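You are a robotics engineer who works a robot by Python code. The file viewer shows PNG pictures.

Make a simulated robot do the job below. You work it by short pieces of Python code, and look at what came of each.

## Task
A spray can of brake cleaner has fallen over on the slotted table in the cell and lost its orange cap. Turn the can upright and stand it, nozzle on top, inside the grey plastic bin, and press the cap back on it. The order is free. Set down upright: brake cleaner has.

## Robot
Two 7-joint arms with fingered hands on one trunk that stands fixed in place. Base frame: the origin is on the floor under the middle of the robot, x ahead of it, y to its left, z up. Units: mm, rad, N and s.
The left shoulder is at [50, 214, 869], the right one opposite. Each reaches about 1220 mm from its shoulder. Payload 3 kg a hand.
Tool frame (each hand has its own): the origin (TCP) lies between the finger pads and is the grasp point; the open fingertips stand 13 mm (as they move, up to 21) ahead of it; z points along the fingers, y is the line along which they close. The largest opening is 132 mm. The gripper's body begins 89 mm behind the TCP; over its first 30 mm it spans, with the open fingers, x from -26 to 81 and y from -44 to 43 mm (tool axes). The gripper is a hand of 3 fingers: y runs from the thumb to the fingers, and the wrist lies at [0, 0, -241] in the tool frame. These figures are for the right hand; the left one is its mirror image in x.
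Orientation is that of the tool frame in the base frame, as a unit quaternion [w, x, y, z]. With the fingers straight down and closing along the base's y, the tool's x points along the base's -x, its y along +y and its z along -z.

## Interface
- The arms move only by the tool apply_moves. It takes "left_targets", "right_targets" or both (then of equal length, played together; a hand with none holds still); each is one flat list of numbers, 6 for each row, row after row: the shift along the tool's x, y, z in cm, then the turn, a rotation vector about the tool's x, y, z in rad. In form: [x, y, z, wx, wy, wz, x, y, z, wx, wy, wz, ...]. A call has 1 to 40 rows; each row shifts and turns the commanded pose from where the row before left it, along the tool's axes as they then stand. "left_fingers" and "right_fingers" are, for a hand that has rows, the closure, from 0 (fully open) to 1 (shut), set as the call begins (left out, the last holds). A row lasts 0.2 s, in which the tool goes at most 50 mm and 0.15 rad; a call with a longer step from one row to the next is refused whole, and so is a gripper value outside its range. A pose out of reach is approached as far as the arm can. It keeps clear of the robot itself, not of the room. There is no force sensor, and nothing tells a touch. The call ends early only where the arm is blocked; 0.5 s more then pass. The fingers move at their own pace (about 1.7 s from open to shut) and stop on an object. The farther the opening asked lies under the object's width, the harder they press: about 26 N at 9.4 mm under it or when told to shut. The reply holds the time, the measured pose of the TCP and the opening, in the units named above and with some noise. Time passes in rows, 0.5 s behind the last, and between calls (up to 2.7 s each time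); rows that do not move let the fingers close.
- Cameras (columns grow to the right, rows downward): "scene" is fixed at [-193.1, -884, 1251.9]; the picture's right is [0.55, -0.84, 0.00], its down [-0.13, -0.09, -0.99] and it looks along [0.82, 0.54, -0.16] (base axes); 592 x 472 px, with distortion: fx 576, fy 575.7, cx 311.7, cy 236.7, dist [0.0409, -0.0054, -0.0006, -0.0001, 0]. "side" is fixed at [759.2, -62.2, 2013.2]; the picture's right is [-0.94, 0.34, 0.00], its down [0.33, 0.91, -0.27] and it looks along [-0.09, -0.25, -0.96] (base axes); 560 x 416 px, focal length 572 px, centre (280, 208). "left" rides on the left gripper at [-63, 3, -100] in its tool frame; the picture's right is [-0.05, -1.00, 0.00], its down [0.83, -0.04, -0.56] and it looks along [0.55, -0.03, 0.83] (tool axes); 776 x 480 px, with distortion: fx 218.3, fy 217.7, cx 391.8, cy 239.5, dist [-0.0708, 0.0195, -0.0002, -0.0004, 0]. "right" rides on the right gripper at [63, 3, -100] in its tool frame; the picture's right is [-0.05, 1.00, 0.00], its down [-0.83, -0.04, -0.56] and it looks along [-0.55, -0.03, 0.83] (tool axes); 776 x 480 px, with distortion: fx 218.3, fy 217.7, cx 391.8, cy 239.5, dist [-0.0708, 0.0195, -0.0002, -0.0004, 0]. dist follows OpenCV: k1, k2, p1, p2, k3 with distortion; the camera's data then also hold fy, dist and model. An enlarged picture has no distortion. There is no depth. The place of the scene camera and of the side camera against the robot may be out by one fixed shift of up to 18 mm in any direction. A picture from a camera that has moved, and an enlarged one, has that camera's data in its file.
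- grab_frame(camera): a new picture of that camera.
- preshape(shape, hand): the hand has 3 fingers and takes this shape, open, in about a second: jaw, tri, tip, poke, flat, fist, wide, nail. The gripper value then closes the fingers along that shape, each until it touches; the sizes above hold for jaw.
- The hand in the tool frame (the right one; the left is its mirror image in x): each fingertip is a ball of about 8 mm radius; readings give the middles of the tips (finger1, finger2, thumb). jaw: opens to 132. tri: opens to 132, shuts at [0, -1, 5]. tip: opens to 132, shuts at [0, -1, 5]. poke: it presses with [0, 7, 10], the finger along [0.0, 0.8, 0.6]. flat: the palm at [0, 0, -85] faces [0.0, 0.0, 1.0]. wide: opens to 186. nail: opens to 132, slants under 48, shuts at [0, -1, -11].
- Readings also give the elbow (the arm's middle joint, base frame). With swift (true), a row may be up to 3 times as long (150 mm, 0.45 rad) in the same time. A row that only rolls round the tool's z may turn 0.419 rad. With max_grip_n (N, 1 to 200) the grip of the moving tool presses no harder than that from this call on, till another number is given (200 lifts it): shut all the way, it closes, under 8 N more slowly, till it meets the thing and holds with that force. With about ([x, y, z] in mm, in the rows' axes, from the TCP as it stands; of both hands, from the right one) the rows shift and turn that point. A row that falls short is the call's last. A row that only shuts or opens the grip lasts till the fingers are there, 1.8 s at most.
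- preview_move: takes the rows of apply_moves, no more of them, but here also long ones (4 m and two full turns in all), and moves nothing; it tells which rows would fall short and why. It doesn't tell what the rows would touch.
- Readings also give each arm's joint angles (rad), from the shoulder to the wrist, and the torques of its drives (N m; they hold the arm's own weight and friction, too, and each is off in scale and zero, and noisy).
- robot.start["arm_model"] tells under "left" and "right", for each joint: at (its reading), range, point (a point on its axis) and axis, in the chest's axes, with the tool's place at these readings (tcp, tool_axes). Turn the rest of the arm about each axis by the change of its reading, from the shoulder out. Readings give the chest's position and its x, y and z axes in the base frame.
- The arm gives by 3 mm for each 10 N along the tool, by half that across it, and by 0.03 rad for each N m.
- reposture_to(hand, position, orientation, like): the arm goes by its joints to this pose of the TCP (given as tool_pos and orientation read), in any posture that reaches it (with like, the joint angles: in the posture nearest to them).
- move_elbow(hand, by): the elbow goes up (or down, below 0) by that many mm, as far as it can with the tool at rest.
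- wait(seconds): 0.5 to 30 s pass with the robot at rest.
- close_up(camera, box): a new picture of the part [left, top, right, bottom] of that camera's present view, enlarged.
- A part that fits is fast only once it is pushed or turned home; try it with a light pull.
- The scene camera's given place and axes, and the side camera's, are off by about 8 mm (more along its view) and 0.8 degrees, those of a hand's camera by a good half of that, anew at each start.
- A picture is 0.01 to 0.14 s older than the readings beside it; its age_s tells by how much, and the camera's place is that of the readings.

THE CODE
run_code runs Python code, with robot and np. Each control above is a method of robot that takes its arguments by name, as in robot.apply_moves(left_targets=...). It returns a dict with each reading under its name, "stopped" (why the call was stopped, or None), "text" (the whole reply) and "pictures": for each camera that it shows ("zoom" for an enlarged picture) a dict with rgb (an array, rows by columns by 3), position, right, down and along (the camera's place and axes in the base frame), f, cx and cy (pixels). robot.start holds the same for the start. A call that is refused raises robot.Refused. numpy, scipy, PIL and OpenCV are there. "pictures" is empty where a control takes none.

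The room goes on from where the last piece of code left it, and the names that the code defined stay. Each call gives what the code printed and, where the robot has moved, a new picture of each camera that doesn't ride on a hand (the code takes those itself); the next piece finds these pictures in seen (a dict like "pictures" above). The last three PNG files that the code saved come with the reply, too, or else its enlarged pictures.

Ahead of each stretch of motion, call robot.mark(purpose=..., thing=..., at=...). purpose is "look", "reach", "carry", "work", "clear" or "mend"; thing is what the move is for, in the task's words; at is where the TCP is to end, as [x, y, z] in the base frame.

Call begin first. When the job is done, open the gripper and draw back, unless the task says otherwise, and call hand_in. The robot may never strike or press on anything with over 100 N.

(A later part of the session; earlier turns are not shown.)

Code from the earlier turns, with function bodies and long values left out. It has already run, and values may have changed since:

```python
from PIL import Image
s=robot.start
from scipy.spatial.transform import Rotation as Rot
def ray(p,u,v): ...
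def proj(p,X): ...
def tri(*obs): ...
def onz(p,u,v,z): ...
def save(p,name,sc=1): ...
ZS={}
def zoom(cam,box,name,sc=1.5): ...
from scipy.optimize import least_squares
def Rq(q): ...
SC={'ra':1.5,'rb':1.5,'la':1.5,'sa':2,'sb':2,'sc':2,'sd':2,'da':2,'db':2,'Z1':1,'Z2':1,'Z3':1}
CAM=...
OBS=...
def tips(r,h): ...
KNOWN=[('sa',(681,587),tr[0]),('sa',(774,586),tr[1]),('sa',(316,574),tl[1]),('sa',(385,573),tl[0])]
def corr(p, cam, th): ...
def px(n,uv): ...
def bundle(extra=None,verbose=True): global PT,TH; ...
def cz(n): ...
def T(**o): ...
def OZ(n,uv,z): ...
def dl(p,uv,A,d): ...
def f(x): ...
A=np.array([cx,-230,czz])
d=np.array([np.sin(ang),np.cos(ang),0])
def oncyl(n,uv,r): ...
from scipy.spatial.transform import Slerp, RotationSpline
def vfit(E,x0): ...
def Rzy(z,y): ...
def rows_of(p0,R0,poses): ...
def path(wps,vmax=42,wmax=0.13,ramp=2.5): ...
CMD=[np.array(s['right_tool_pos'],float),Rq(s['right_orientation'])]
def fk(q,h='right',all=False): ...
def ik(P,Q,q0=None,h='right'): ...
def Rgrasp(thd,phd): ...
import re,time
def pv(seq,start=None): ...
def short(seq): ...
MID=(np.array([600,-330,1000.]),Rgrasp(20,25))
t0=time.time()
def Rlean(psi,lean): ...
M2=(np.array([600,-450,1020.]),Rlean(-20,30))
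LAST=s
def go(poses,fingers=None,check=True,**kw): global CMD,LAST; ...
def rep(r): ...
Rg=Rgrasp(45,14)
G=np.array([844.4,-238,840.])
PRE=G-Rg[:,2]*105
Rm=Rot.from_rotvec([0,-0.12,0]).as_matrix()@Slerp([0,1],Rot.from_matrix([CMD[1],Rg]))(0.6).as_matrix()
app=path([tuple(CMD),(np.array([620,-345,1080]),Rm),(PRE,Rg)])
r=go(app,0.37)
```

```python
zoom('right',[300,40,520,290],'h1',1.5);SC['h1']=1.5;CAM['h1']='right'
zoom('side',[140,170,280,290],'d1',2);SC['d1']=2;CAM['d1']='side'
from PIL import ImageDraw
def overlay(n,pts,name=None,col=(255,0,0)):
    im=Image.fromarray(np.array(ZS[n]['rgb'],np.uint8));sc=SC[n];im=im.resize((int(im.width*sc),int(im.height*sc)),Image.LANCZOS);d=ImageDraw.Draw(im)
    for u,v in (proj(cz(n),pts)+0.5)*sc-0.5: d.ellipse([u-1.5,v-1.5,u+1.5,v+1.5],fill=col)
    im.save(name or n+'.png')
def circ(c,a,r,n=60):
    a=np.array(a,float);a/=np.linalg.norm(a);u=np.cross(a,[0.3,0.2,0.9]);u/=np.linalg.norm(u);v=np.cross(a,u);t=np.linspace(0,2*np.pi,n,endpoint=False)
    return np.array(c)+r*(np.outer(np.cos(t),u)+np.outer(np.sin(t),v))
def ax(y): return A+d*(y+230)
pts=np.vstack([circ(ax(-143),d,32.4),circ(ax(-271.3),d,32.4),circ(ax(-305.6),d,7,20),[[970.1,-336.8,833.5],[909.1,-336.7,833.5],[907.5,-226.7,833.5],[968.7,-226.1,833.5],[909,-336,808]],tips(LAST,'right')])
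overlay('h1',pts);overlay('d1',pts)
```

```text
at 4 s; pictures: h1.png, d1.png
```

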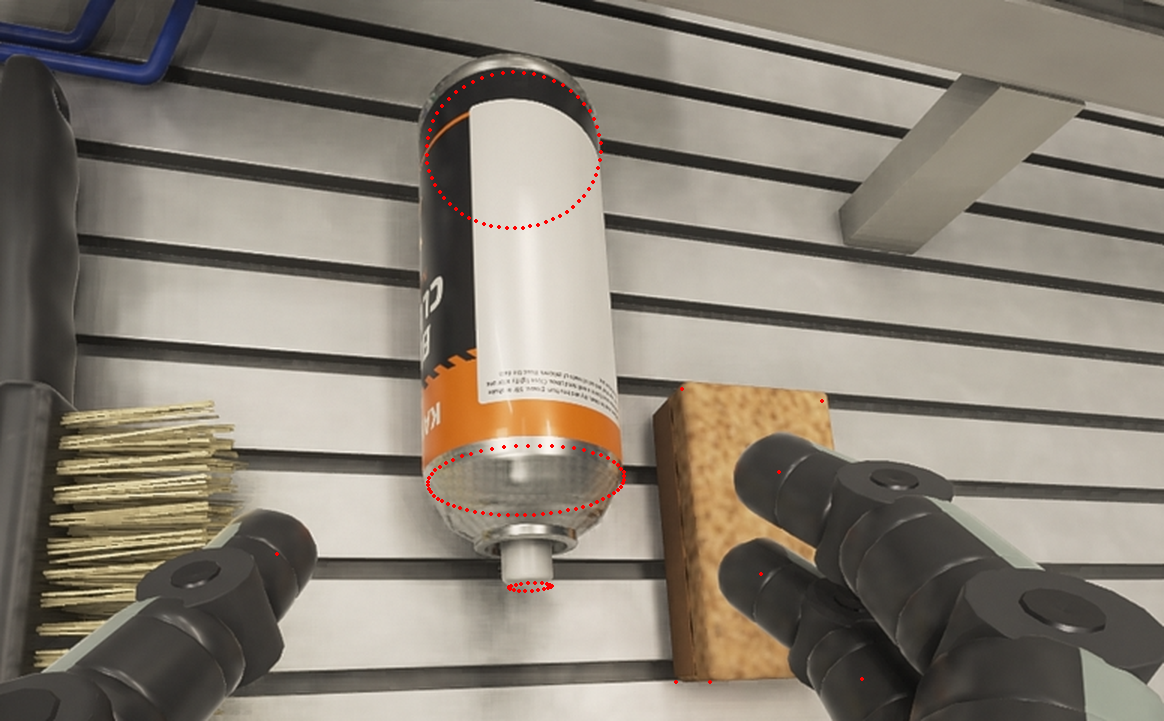

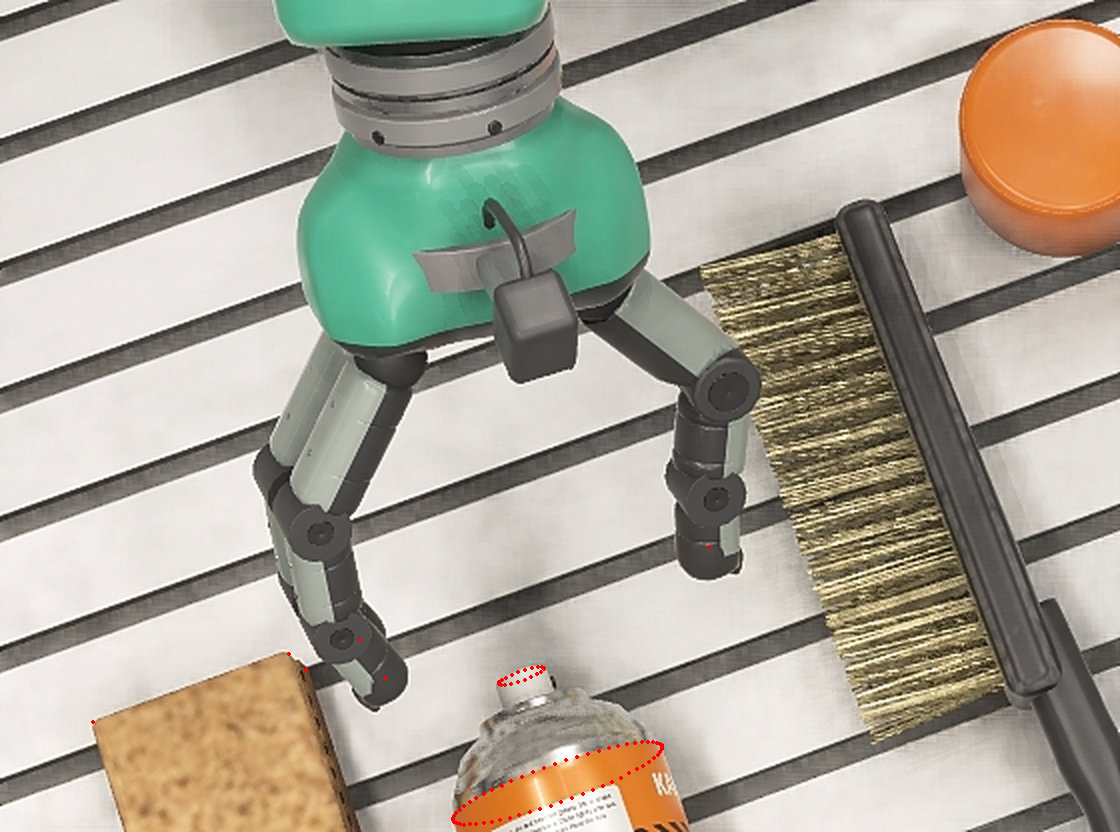

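```python
OBS['noz']=dict(scan=(984,546),rcan=(213,497),dcan=(400,108),h1=(526,583))
OBS['wl1']=dict(scan=(688,372),rcan=(425,485),dcan=(523,248),h1=(479,404))
OBS['wl2']=dict(scan=(198,286),rcan=(875,366),dcan=(667,661),h1=(469,107))
OBS['sp3']=dict(Z1=(236,258),h1=(680,381))
OBS['sp4']=dict(Z1=(136,295),h1=(828,391),ra=(935,520))
OBS['dot']=dict(scap=(630,324),rcap=(557,492),dcap=(475,345))
OBS['cap']=dict(scap=(549,332),rcap=(577,458),dcap=(527,372))
t1=tips(LAST,'right')
KNOWN+=[('h1',(777,474),t1[0]),('h1',(756,576),t1[1]),('d1',(385,682),t1[0])]
bundle()
E=[('dcan',(318,285)),('dcan',(481,790)),('dcan',(578,200)),('dcan',(749,690)),('rcan',(315,324)),('rcan',(820,176)),('rcan',(405,591)),('rcan',(940,453)),('scan',(250,219)),('scan',(805,316)),('scan',(150,584)),('scan',(370,628)),('h1',(419,150)),('h1',(421,460)),('h1',(602,150)),('h1',(622,460))]
def f(x):
    A=np.array([x[0],-230,x[1]]);d=np.array([np.sin(x[2]),np.cos(x[2]),0]);return [dl(cz(n),px(n,uv),A,d)-x[3] for n,uv in E]
o=least_squares(f,[845,840,0,30]);print(o.x,o.fun.round(1))
cx,czz,ang,rad=o.x
A=np.array([cx,-230,czz]);d=np.array([np.sin(ang),np.cos(ang),0])
print('bottom',oncyl('dcan',(620,762),rad),oncyl('rcan',(945,300),rad),oncyl('scan',(78,400),rad),oncyl('h1',(512,55),rad))
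print('label top',oncyl('dcan',(440,223),rad),oncyl('rcan',(355,450),rad),oncyl('scan',(713,480),rad),oncyl('h1',(520,436),rad))
```

```text
scene [-5.3  5.8 -8.4] [-0.51 -0.46  0.38]
side [-4.1 -2.3  8.5] [ 0.04 -0.17 -0.09]
right [1.9 1.2 2.5] [-0.65  0.23 -0.14]
left [ 2.7 -0.6 -3.9] [0.1  0.02 0.46]
scrA [ 262.  -338.5  847.9] {'rb': [-0.4, -1.6], 'sb': [0.7, -0.2], 'da': [0.2, 0.8], 'la': [-0.1, -0.3]}
scrB [ 391.8 -336.7  847.8] {'rb': [0.3, -0.6], 'sb': [-0.2, 0.1], 'da': [0.4, -0.1], 'la': [0.4, -0.8]}
green [ 301.  -370.7  856.6] {'rb': [0.7, 1.9], 'sb': [-0.0, 0.5], 'da': [0.4, 1.2], 'la': [1.3, 1.9]}
blue [ 302.8 -480.   857.4] {'rb': [0.1, 2.3], 'sb': [-0.3, 0.4], 'da': [-0.1, 0.8], 'la': [0.5, 1.0]}
dTL [ 388.  -355.4  849.6] {'rb': [-0.1, 0.3], 'sb': [-1.1, 0.1], 'da': [-0.5, 1.3], 'la': [3.0, -0.0]}
dTR [ 390.5 -503.9  849.8] {'rb': [-0.8, 0.6], 'sb': [-0.3, 0.5], 'da': [0.1, 0.6], 'la': [-0.2, -0.5]}
dBL [ 348.3 -355.5  848.7] {'rb': [-1.0, -0.4], 'sb': [0.4, -0.3], 'da': [1.9, 0.3], 'la': [-0.7, -0.9]}
dBR [ 350.3 -504.5  849.8] {'rb': [-1.0, 0.8], 'sb': [0.5, -0.5], 'da': [-0.2, -0.6], 'la': [-2.2, 0.5]}
ss1 [ 536.1 -416.4  819.5] {'ra': [-0.1, -0.0], 'da': [-0.0, 0.1]}
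ss2 [ 539.  -628.4  819.5] {'ra': [0.0, 0.7], 'da': [0.2, -0.1], 'sc': [-0.2, 0.2]}
sbtn [ 536.5 -488.5  866.1] {'ra': [-0.7, 0.6], 'sc': [-0.1, 0.1], 'da': [0.3, 1.1]}
cap [ 636.1 -410.8  857. ] {'scap': [-0.6, -0.1], 'rcap': [0.8, -1.2], 'dcap': [-2.1, -2.5]}
noz [ 844.1 -305.2  845.2] {'scan': [0.4, 0.1], 'rcan': [0.7, 0.2], 'dcan': [1.2, 0.1], 'h1': [0.6, 0.6]}
sp1 [ 967.8 -335.5  839.4] {'ra': [-0.1, 0.9], 'Z2': [0.3, 0.3], 'Z1': [0.6, 0.5]}
lTL [ 588.4 -559.4  868.5] {'ra': [0.2, -0.9], 'sc': [0.4, -0.4]}
lBL [ 588.8 -559.4  842.8] {'ra': [0.1, -0.2], 'sc': [0.1, -0.1]}
lTR [ 590.5 -682.9  868.5] {'ra': [0.2, -0.5], 'sc': [0.2, -0.1]}
lBR [ 591.5 -683.4  841.8] {'ra': [-0.3, 1.2], 'sc': [-0.4, 0.4]}
palhole [713.4 -72.7 952.2] {'db': [0.1, 0.0], 'sd': [0.1, -0.0]}
knobw [ 358.6 -225.5  861.7] {'rb': [-0.3, -0.0], 'sb': [0.1, -0.2], 'la': [-0.8, -0.2], 'db': [0.2, -0.6]}
wl1 [ 825.8 -259.8  871.9] {'scan': [1.4, 1.1], 'rcan': [0.4, 1.6], 'dcan': [0.6, 0.3], 'h1': [-0.9, -1.5]}
wl2 [ 824.3 -161.9  871.6] {'scan': [-1.5, -0.6], 'rcan': [-3.4, -0.2], 'dcan': [-0.1, 0.2], 'h1': [1.5, 0.0]}
sp3 [ 905.7 -226.7  837.8] {'Z1': [0.6, 0.1], 'h1': [0.3, 0.2]}
sp4 [ 966.7 -226.2  839.7] {'Z1': [-0.5, -0.3], 'h1': [-0.8, 0.4], 'ra': [1.7, 1.0]}
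dot [ 642.  -416.9  857.3] {'scap': [0.3, -0.5], 'rcap': [-0.0, -1.8], 'dcap': [-0.3, 0.0]}
[-0.5  0.6]
[ 4.1 -0.3]
[-1.  3.]
[-3.  -1.8]
[-1.2  0.5]
[1.5 1.7]
[-2.4 -1.3]
[ 8.43094995e+02  8.44323434e+02 -1.28602744e-02  3.22137796e+01] [-1.1 -0.1 -0.6 -0.4 -0.6  0.7 -0.1  0.   0.4  0.5  0.6  0.2  0.2 -0.2
  0.5 -0.1]
bottom [ 840.6 -144.3  876.5] [ 817.4 -142.9  865.1] [ 810.8 -146.2  852.1] [ 836.7 -144.8  876.1]
label top [ 841.6 -270.9  876.5] [ 817.8 -271.8  863.6] [ 814.8 -271.   858.6] [ 836.5 -270.6  875.8]
at 4 s; pictures: none, as the robot has not moved
```

```python
G=np.array([842.8,-238,844.5])
robot.mark(purpose='reach',thing='spray can of brake cleaner',at=[float(v) for v in G.round()])
r=go(path([tuple(CMD),(G,Rg)],vmax=30,ramp=1.5))
if r and not r['stopped'] and np.linalg.norm(np.array(r['right_tool_pos'])-G)<3:
    r=go([tuple(CMD)],1.0,check=False)
zoom('right',[200,20,600,400],'h2',1.5);SC['h2']=1.5;CAM['h2']='right'
zoom('side',[150,230,290,350],'d2',2);SC['d2']=2;CAM['d2']='side'
zoom('scene',[270,260,400,360],'s2',2);SC['s2']=2;CAM['s2']='scene'
```

```text
t 5.5 stopped None pos [843.2, -238.1, 843.4] err [ 0.4 -0.1 -1.1] [ 0.003 -0.002 -0.002] open 82.1
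 tips [[12.2, 48.8, 6.3], [-12.0, 49.8, 7.2], [0.1, -50.8, 3.3]] 
 q [0.227, 0.459, 0.086, 0.086, 0.771, 0.529, -0.56] 
 tq [0.3, -16.58, 0.16, -7.06, 1.67, 0.39, 0.03] elbow [560.1, -390.0, 1115.4]
t 7.2 stopped None pos [843.0, -237.9, 843.3] err [ 0.2  0.1 -1.2] [ 0.003 -0.003 -0.   ] open 58.4
 tips [[11.6, 37.6, 4.7], [-11.0, 37.5, 5.4], [-0.6, -38.5, 4.2]] 
 q [0.227, 0.459, 0.086, 0.086, 0.77, 0.529, -0.562] 
 tq [0.34, -19.61, 0.46, -8.58, 2.17, 0.23, 0.1] elbow [563.8, -390.4, 1117.3]
at 7 s; pictures: scene, side, h2.png, d2.png, s2.png
```

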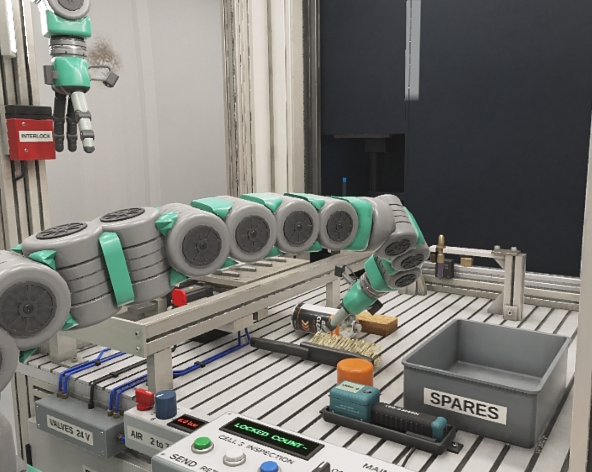

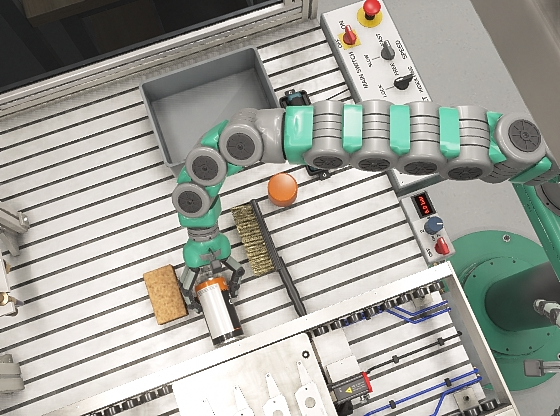

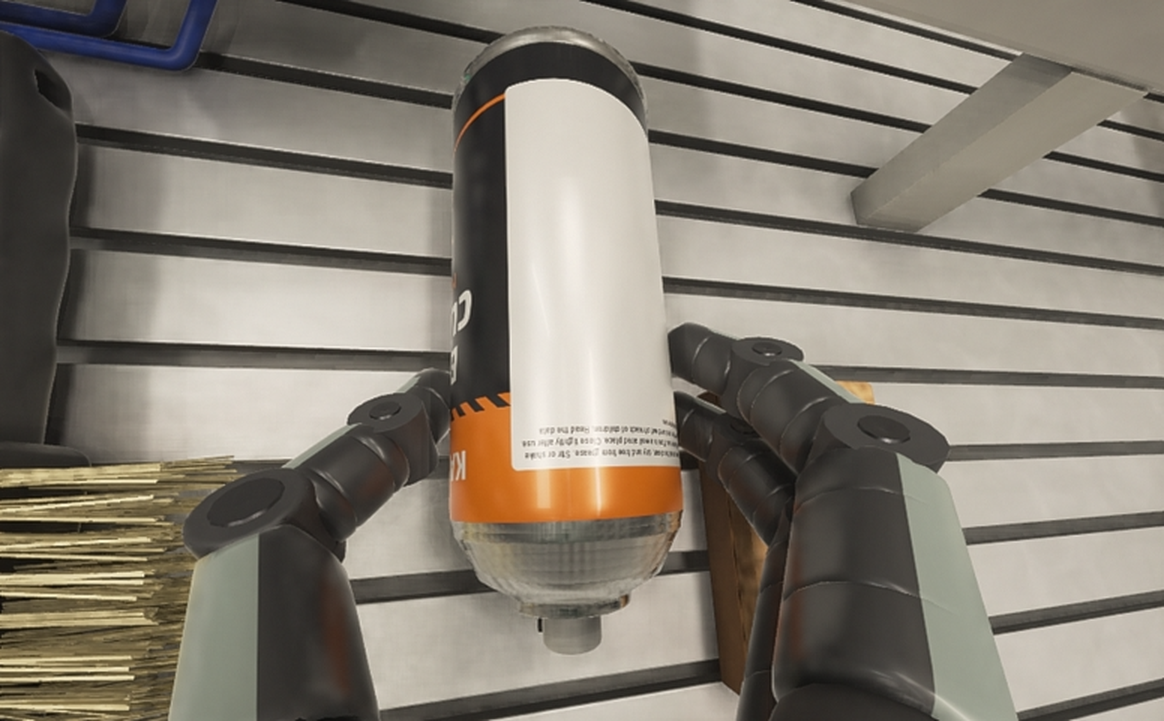

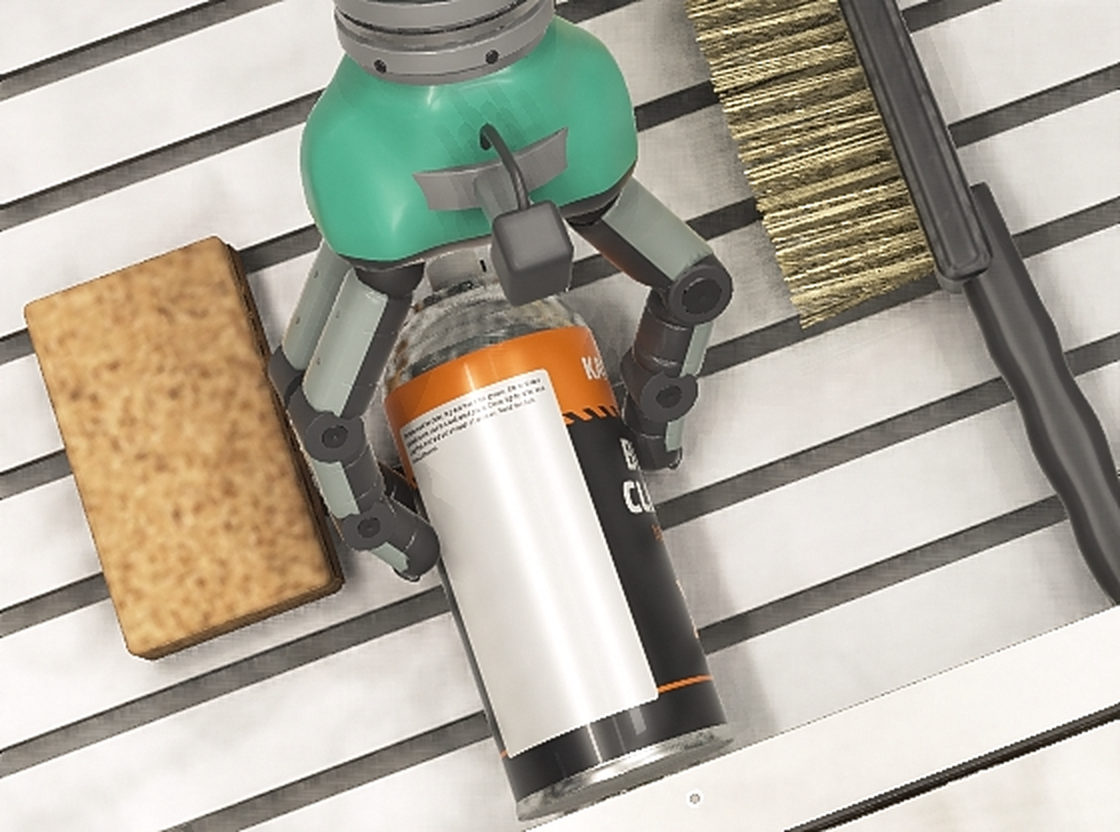

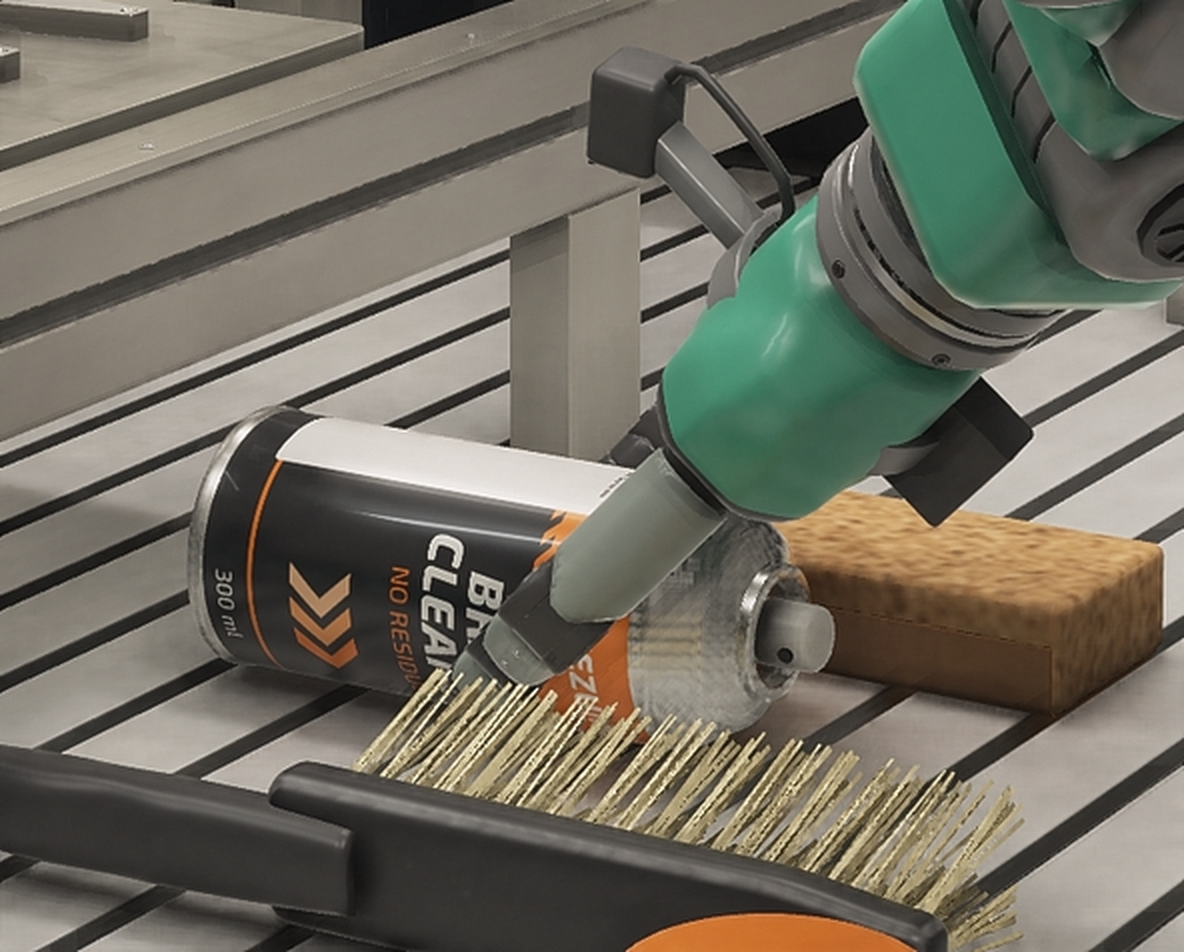

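```python
print('bin rim', T(ra=(335,342),sc=(392,422),Z3=(402,211)), T(ra=(44,441),sc=(966,551),Z3=(334,35)), T(ra=(508,600),sc=(622,242),Z3=(143,297)), T(ra=(255,663),sc=(1101,319),Z3=(81,119)))
print('sponge bottom', T(ra=(763,480),Z2=(456,222)))
Rp=Rlean(-30,45)
PL=np.array([669,-595.])
sl=Slerp([0,1],Rot.from_matrix([Rg,Rp]))
HOV=np.array([*PL,1022.])
car=path([tuple(CMD),(G+[-10,-32,72],sl(0.02).as_matrix()),(np.array([770,-400,1020.]),sl(0.55).as_matrix()),(np.array([700,-520,1038.]),sl(0.9).as_matrix()),(HOV,Rp)],vmax=36,wmax=0.11)
a_t=Rg.T@(-d);b_t=Rg.T@(ax(-143.5)-G)
for p,R in car: 
    b=p+R@b_t;c=circ(b,R@a_t,33);print(p.round(),b.round(),'lowest',c[:,2].min().round(),'ymax',c[:,1].max().round())
print(robot.preview_move(right_targets=rows_of(*CMD,car))['text'])
```

```text
bin rim (array([ 589.2, -521.4,  901.7]), [2.1, 1.3, 2.2]) (array([ 591.9, -721.1,  901.4]), [2.5, 2.6, 2.7]) (array([ 846.6, -517.9,  902.9]), [0.9, 1.9, 1.1]) (array([ 851.9, -717.3,  901. ]), [0.4, 1.1, 0.8])
sponge bottom (array([ 907.3, -335.1,  813.8]), [0.4, 0.4])
[ 842. -240.  851.] [ 841. -146.  851.] lowest 818.0 ymax -146.0
[ 840. -248.  870.] [ 839. -153.  869.] lowest 836.0 ymax -153.0
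[ 836. -261.  901.] [ 834. -166.  899.] lowest 866.0 ymax -166.0
[ 829. -280.  929.] [ 827. -185.  924.] lowest 891.0 ymax -183.0
[ 821. -299.  952.] [ 815. -206.  940.] lowest 907.0 ymax -201.0
[ 814. -314.  968.] [ 806. -222.  947.] lowest 914.0 ymax -214.0
[ 808. -327.  980.] [ 797. -238.  950.] lowest 919.0 ymax -227.0
[ 802. -339.  989.] [ 789. -253.  951.] lowest 921.0 ymax -239.0
[ 796. -351.  998.] [ 782. -269.  952.] lowest 923.0 ymax -253.0
[ 790. -363. 1005.] [ 774. -287.  951.] lowest 924.0 ymax -267.0
[ 783. -376. 1011.] [ 767. -305.  951.] lowest 925.0 ymax -283.0
[ 775. -390. 1017.] [ 759. -326.  950.] lowest 926.0 ymax -302.0
[ 766. -407. 1022.] [ 751. -350.  948.] lowest 928.0 ymax -323.0
[ 756. -424. 1026.] [ 741. -374.  947.] lowest 929.0 ymax -346.0
[ 745. -442. 1030.] [ 732. -400.  947.] lowest 931.0 ymax -371.0
[ 733. -461. 1034.] [ 722. -427.  946.] lowest 934.0 ymax -397.0
[ 720. -483. 1036.] [ 711. -457.  946.] lowest 936.0 ymax -426.0
[ 706. -509. 1038.] [ 699. -492.  945.] lowest 939.0 ymax -459.0
[ 691. -539. 1036.] [ 688. -530.  942.] lowest 939.0 ymax -497.0
[ 679. -570. 1029.] [ 677. -566.  934.] lowest 933.0 ymax -533.0
[ 671. -589. 1024.] [ 671. -588.  929.] lowest 929.0 ymax -555.0
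[ 669. -595. 1022.] [ 669. -595.  928.] lowest 927.0 ymax -562.0
every row is in reach
right fingertips at the last pose, as now bent (base frame): [[684.0, -559.0, 1009.0], [698.0, -569.0, 1026.0], [653.0, -629.0, 1018.0]]
at 7 s; pictures: scene, side
```

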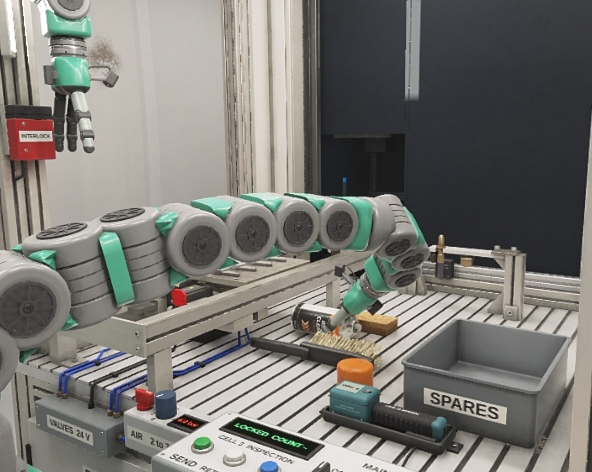

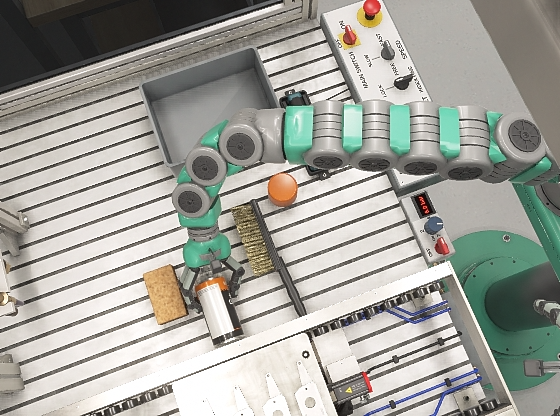

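```python
robot.mark(purpose='carry',thing='spray can of brake cleaner',at=[669.,-595.,910.])
r=go(car,check=False)
def Z(cam,box,n,sc=None):
    sc=sc or (1.5 if cam=='right' else 2);SC[n]=sc;CAM[n]=cam;return zoom(cam,box,n,sc)
def around(cam,X,w):
    u,v=proj(corr(seen[cam],cam,TH[cam]),X)[0];return [int(u-w),int(v-w*0.78),int(u+w),int(v+w*0.78)]
Z('right',[200,20,600,400],'h3')
Z('side',around('side',HOV+[0,0,-30],60),'d3')
Z('scene',around('scene',HOV+[0,0,-20],85),'s3')
def canpts(b,a):
    return np.vstack([circ(b,a,32.3),circ(b+a*127.5,a,32.3),circ(b+a*161.7,a,7,20)])
Pm,Rm=np.array(r['right_tool_pos']),Rq(r['right_orientation'])
for n in ('h3','d3','s3'): overlay(n,canpts(Pm+Rm@b_t,Rm@a_t))
```

```text
t 12.0 stopped None pos [671.3, -594.7, 1020.0] err [ 2.3  0.3 -2. ] [-0.001 -0.003  0.   ] open 57.3
 tips [[12.2, 36.3, 4.9], [-12.4, 35.6, 5.1], [-0.6, -38.5, 4.2]] 
 q [0.548, 0.136, 0.021, 0.443, 0.024, 0.058, -1.653] 
 tq [0.49, -15.46, 0.56, -16.92, 0.12, -2.42, 0.09] elbow [324.3, -393.0, 1369.3]
at 12 s; pictures: scene, side, h3.png, d3.png, s3.png
```

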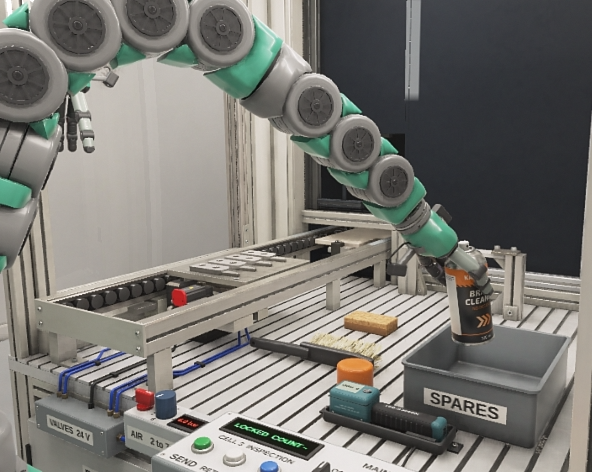

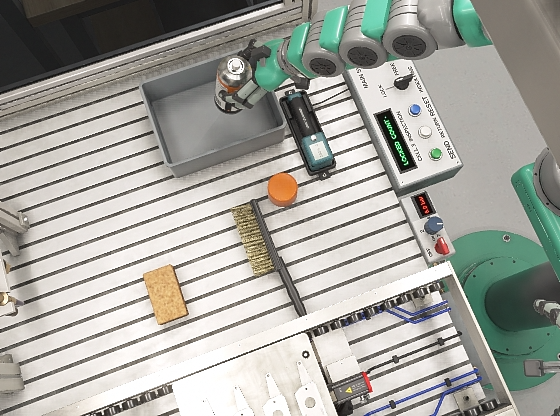

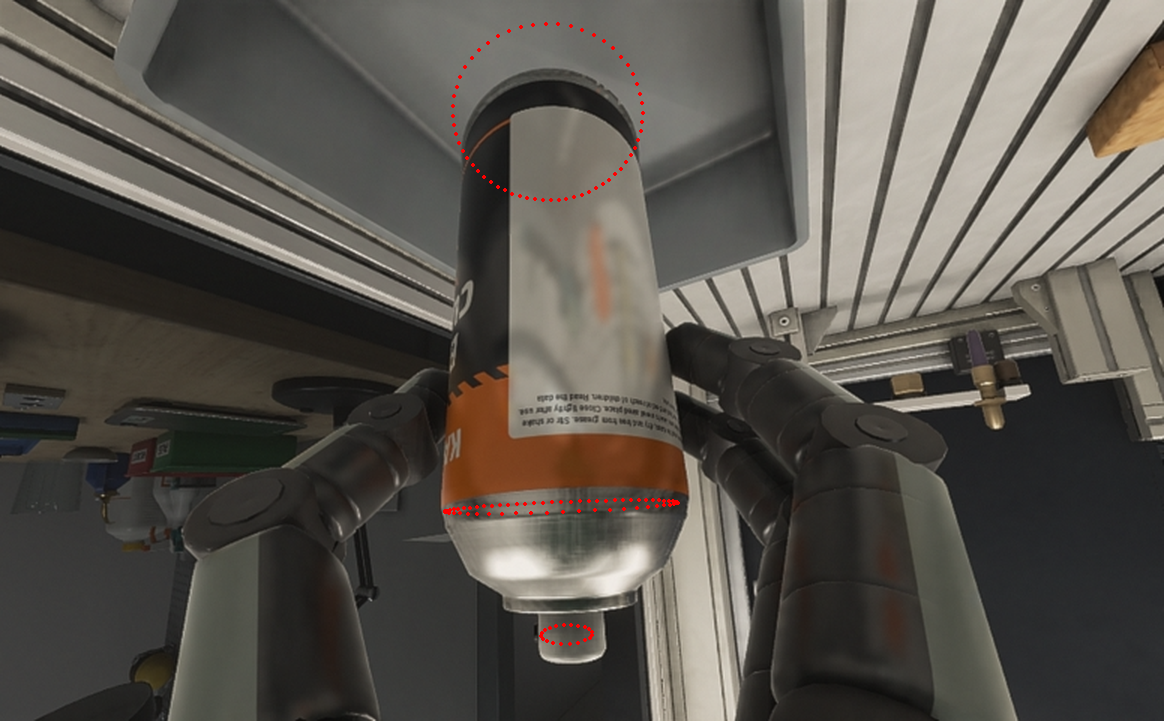

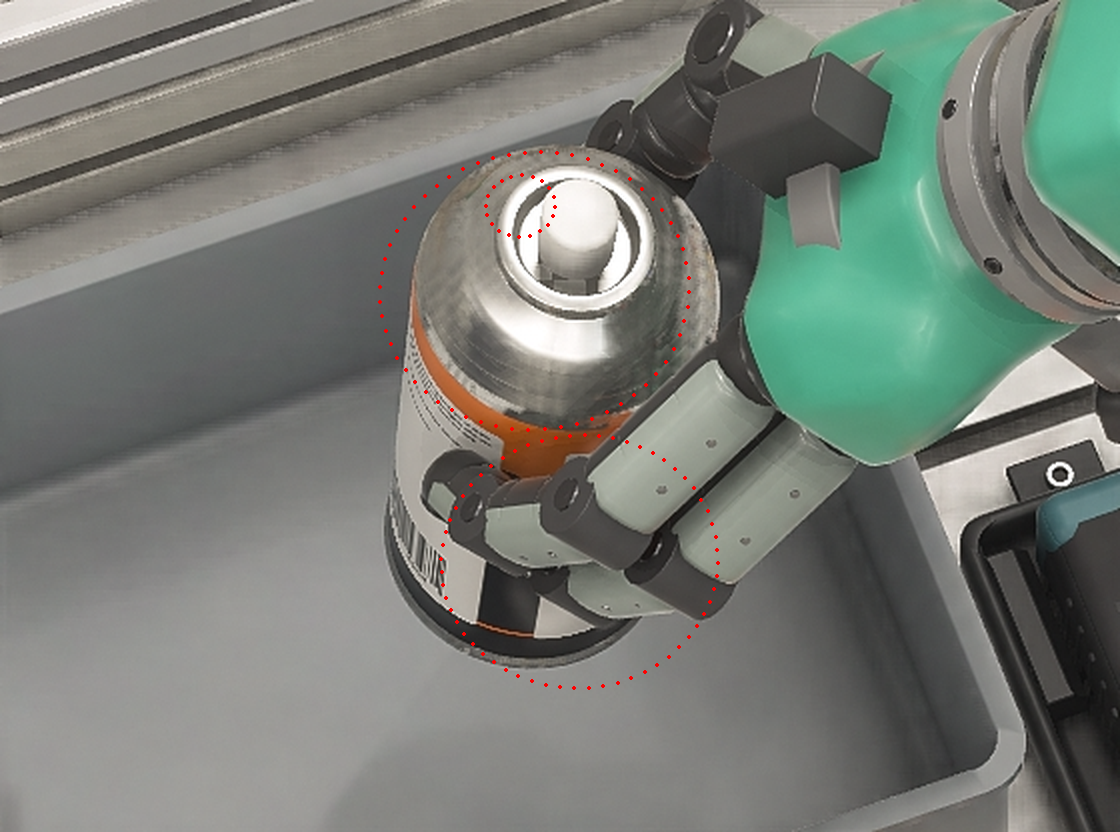

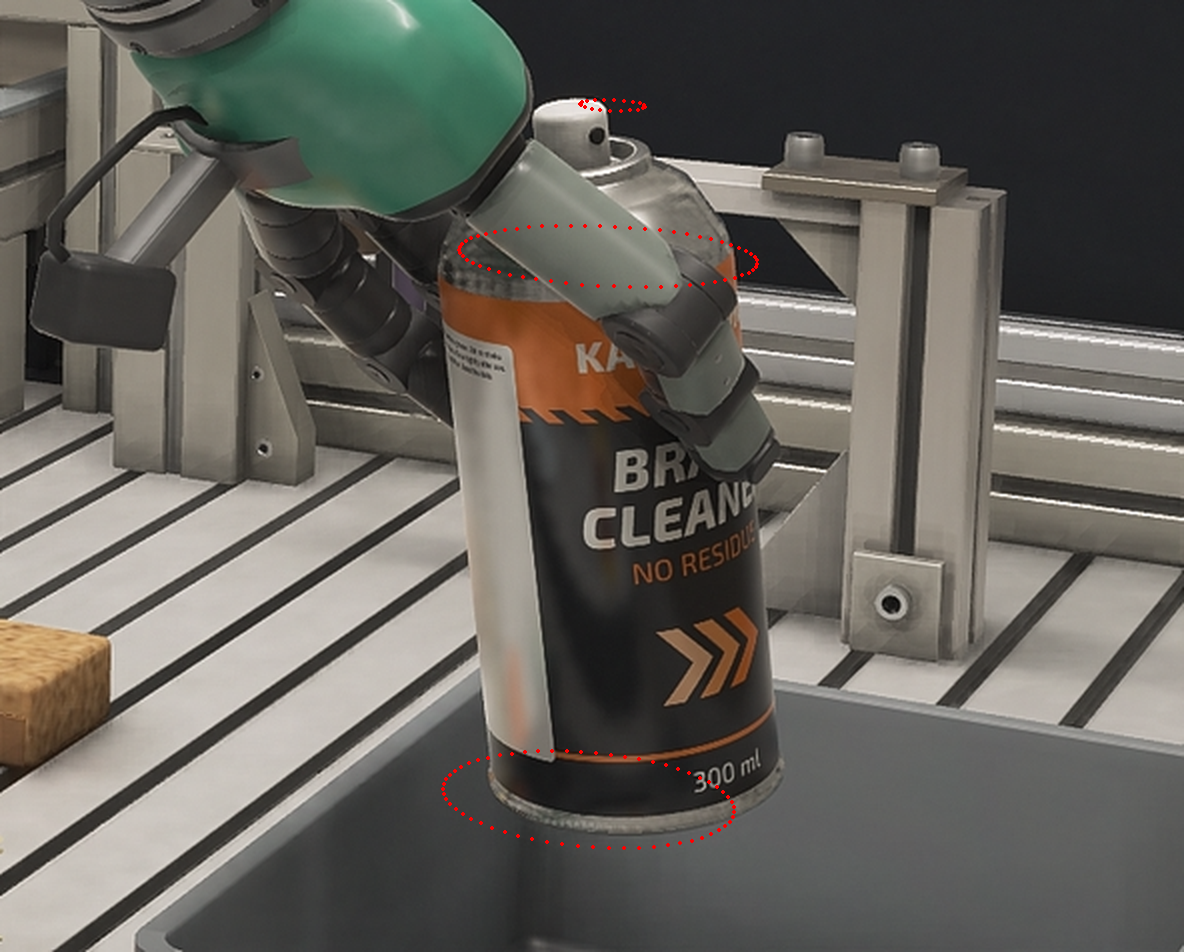

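```python
def fitcan(E,NZ,RING,x0):
    def unpack(x):
        a=np.array([x[3],x[4],1.]);a/=np.linalg.norm(a);return x[:3],a
    def f(x):
        b,a=unpack(x);r=[dl(cz(n),px(n,uv),b,a)-32.3 for n,uv in E]
        for n,uv in NZ:
            o,v=ray(cz(n),*px(n,uv));w=b+a*161.7-o;r+=list(w-v*(w@v))
        for n,uv,h,rr in RING:
            o,v=ray(cz(n),*px(n,uv));c=circ(b+a*h,a,rr,720)-o;r.append(np.linalg.norm(np.cross(c,v),axis=1).min())
        return r
    o=least_squares(f,x0,diff_step=1e-4);print(o.fun.round(1));return unpack(o.x)
E=[('h3',(463,160)),('h3',(443,495)),('h3',(639,155)),('h3',(686,480)),('d3',(412,290)),('d3',(389,500)),('s3',(441,290)),('s3',(490,745)),('s3',(763,560)),('s3',(779,740))]
NZ=[('d3',(579,213)),('s3',(569,110)),('h3',(573,652))]
RING=[('s3',(640,834),0,32.5),('h3',(550,68),0,32.5),('d3',(520,668),0,32.5),('h3',(570,487),127.5,32.3),('s3',(530,302),127.5,32.3)]
b,a=fitcan(E,NZ,RING,[685,-600,926,-0.15,0.08])
print(b.round(1),a.round(3),np.degrees(np.arccos(a[2])))
a_t=Rm.T@a;b_t=Rm.T@(b-Pm);print(a_t.round(3),b_t.round(1))
for n in ('h3','d3','s3'): overlay(n,canpts(b,a))
```

```text
[-0.3 -0.7  1.1  0.6 -0.7 -0.6 -0.8 -0.5  0.3  0.1  0.6  0.8 -0.5 -0.
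  0.4  0.6 -0.6 -0.7  0.4  1.4  0.5  1.4  0.7  0.5]
[ 683.3 -602.1  928. ] [-0.134  0.09   0.987] 9.275742380150227
[-0.586  0.012 -0.81 ] [55.3 -0.5 74.9]
at 12 s; pictures: h3.png, d3.png, s3.png
```

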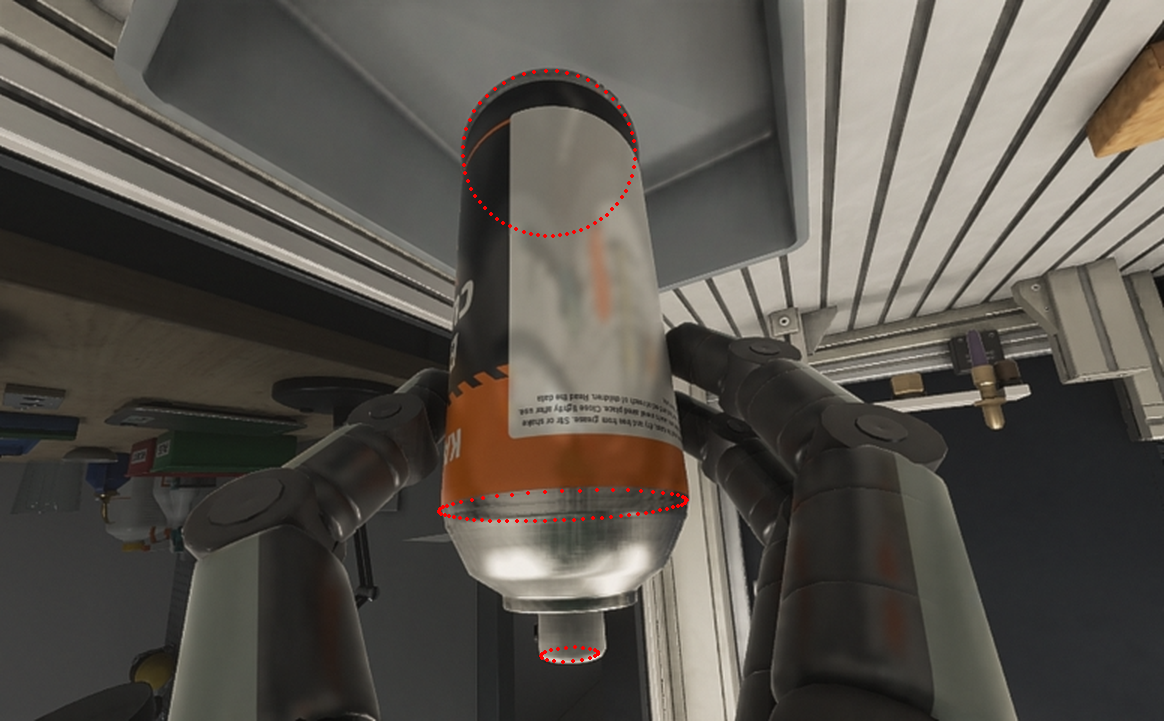

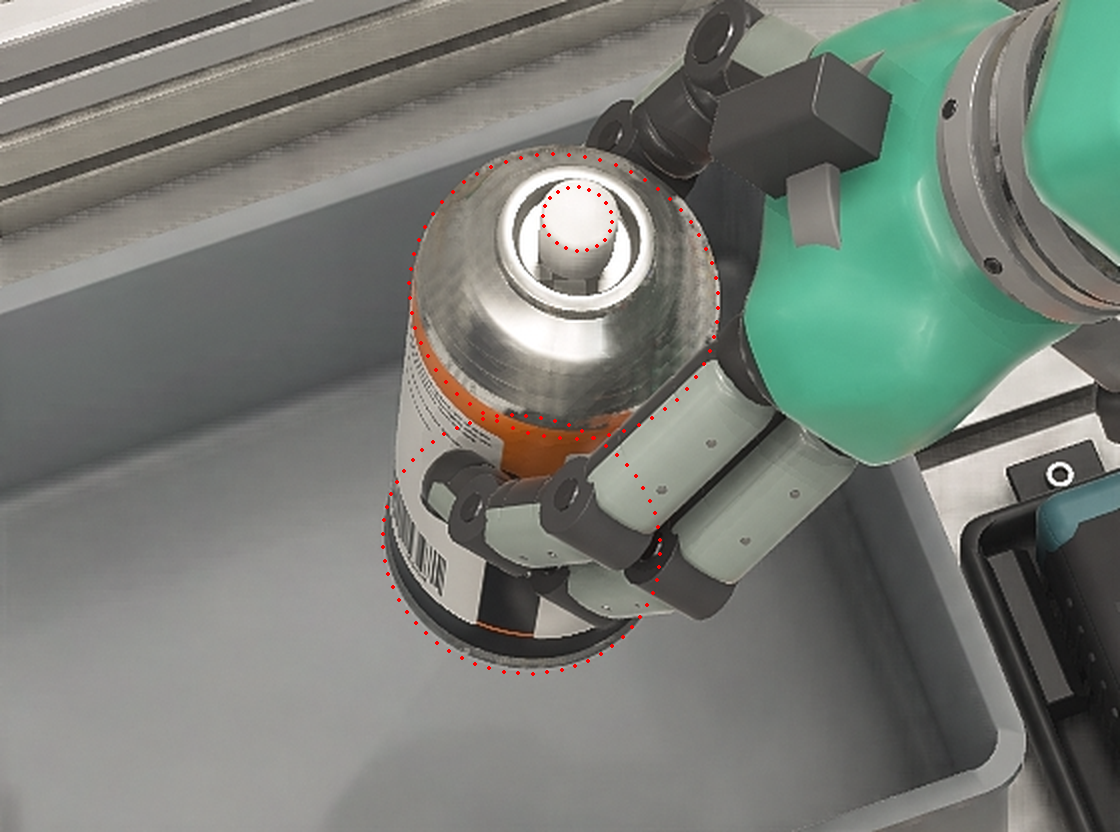

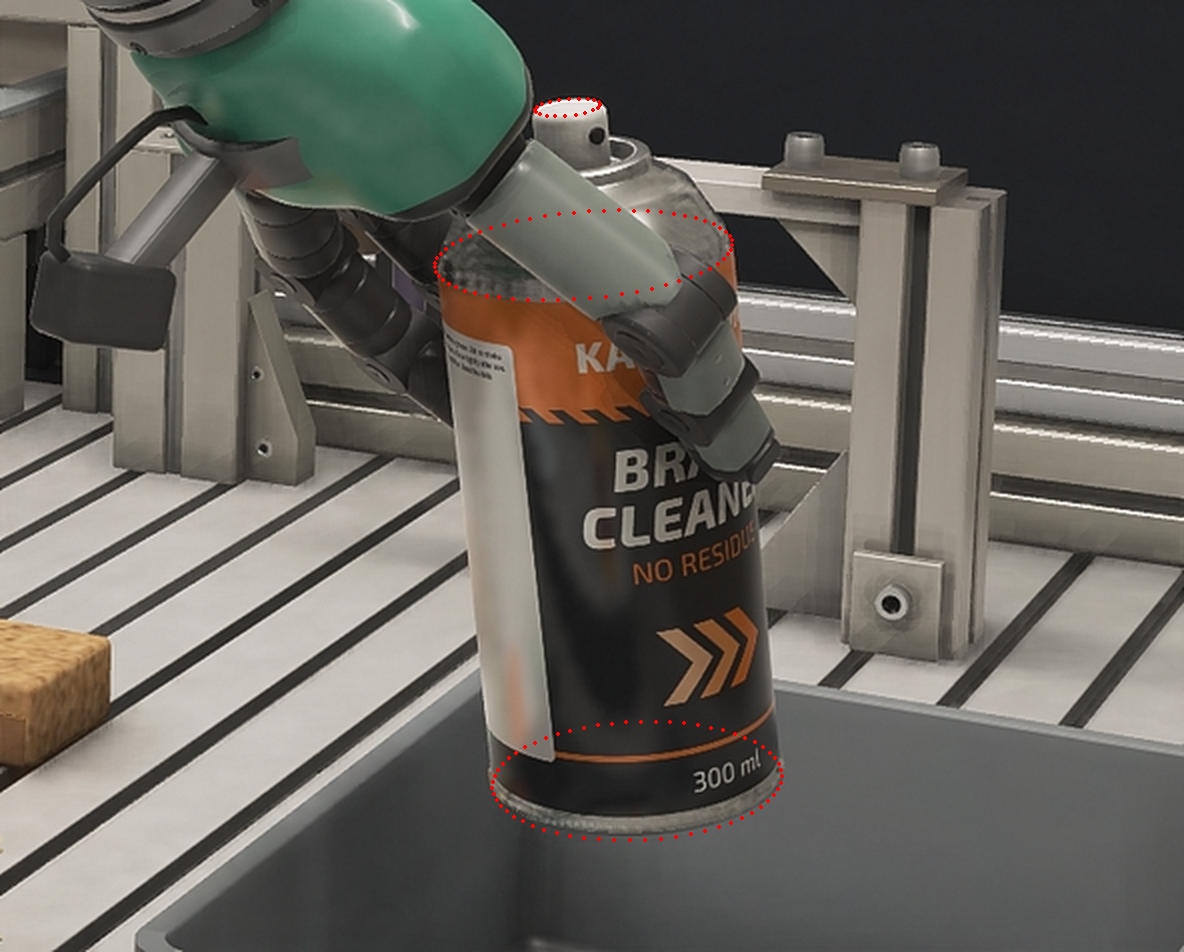

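```python
print('floor corner',T(sc=(632,428),ra=(445,512),h3=(771,133)))
def plumb(Rcur,a_t):
    a=Rcur@a_t;v=np.cross(a,[0,0,1.]);return Rot.from_rotvec(v/np.linalg.norm(v)*np.arcsin(np.linalg.norm(v))).as_matrix()@Rcur
Rp2=plumb(CMD[1],a_t)
def tcp_for(bz,R): return np.array([*PL,bz])-R@b_t
P1=tcp_for(824,Rp2);print(P1)
dn=path([tuple(CMD),(tcp_for(880,Rp2),Rp2),(P1,Rp2)],vmax=25,wmax=0.07,ramp=2)
robot.mark(purpose='carry',thing='spray can of brake cleaner',at=[float(v) for v in tcp_for(815,Rp2).round()])
r=go(dn)
Pm,Rm=np.array(r['right_tool_pos']),Rq(r['right_orientation'])
Z('right',[200,20,600,400],'h4')
Z('side',around('side',P1+[0,0,-20],60),'d4')
Z('scene',around('scene',P1+[0,0,0],85),'s4')
for n in ('h4','d4','s4'): overlay(n,canpts(Pm+Rm@b_t,Rm@a_t))
print(Pm+Rm@b_t,Rm@a_t)
```

```text
floor corner (array([ 805.2, -538. ,  843.4]), [11.3, 13.3, 13.2])
[ 669.45763094 -595.97418705  917.05223002]
t 13.8 stopped None pos [668.4, -595.5, 915.4] err [-1.1  0.5 -1.7] [0.001 0.004 0.003] open 57.3
 tips [[12.2, 36.3, 4.9], [-12.4, 35.6, 5.1], [-0.6, -38.5, 4.2]] 
 q [0.557, 0.194, 0.014, 0.428, 0.086, 0.077, -1.703] 
 tq [0.21, -17.13, 0.08, -13.06, 0.05, -2.27, 0.08] elbow [368.3, -422.5, 1317.8]
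[ 667.55740598 -594.39394961  822.35193357] [ 0.00410703 -0.00143131  0.99999054]
at 14 s; pictures: scene, side, h4.png, d4.png, s4.png
```

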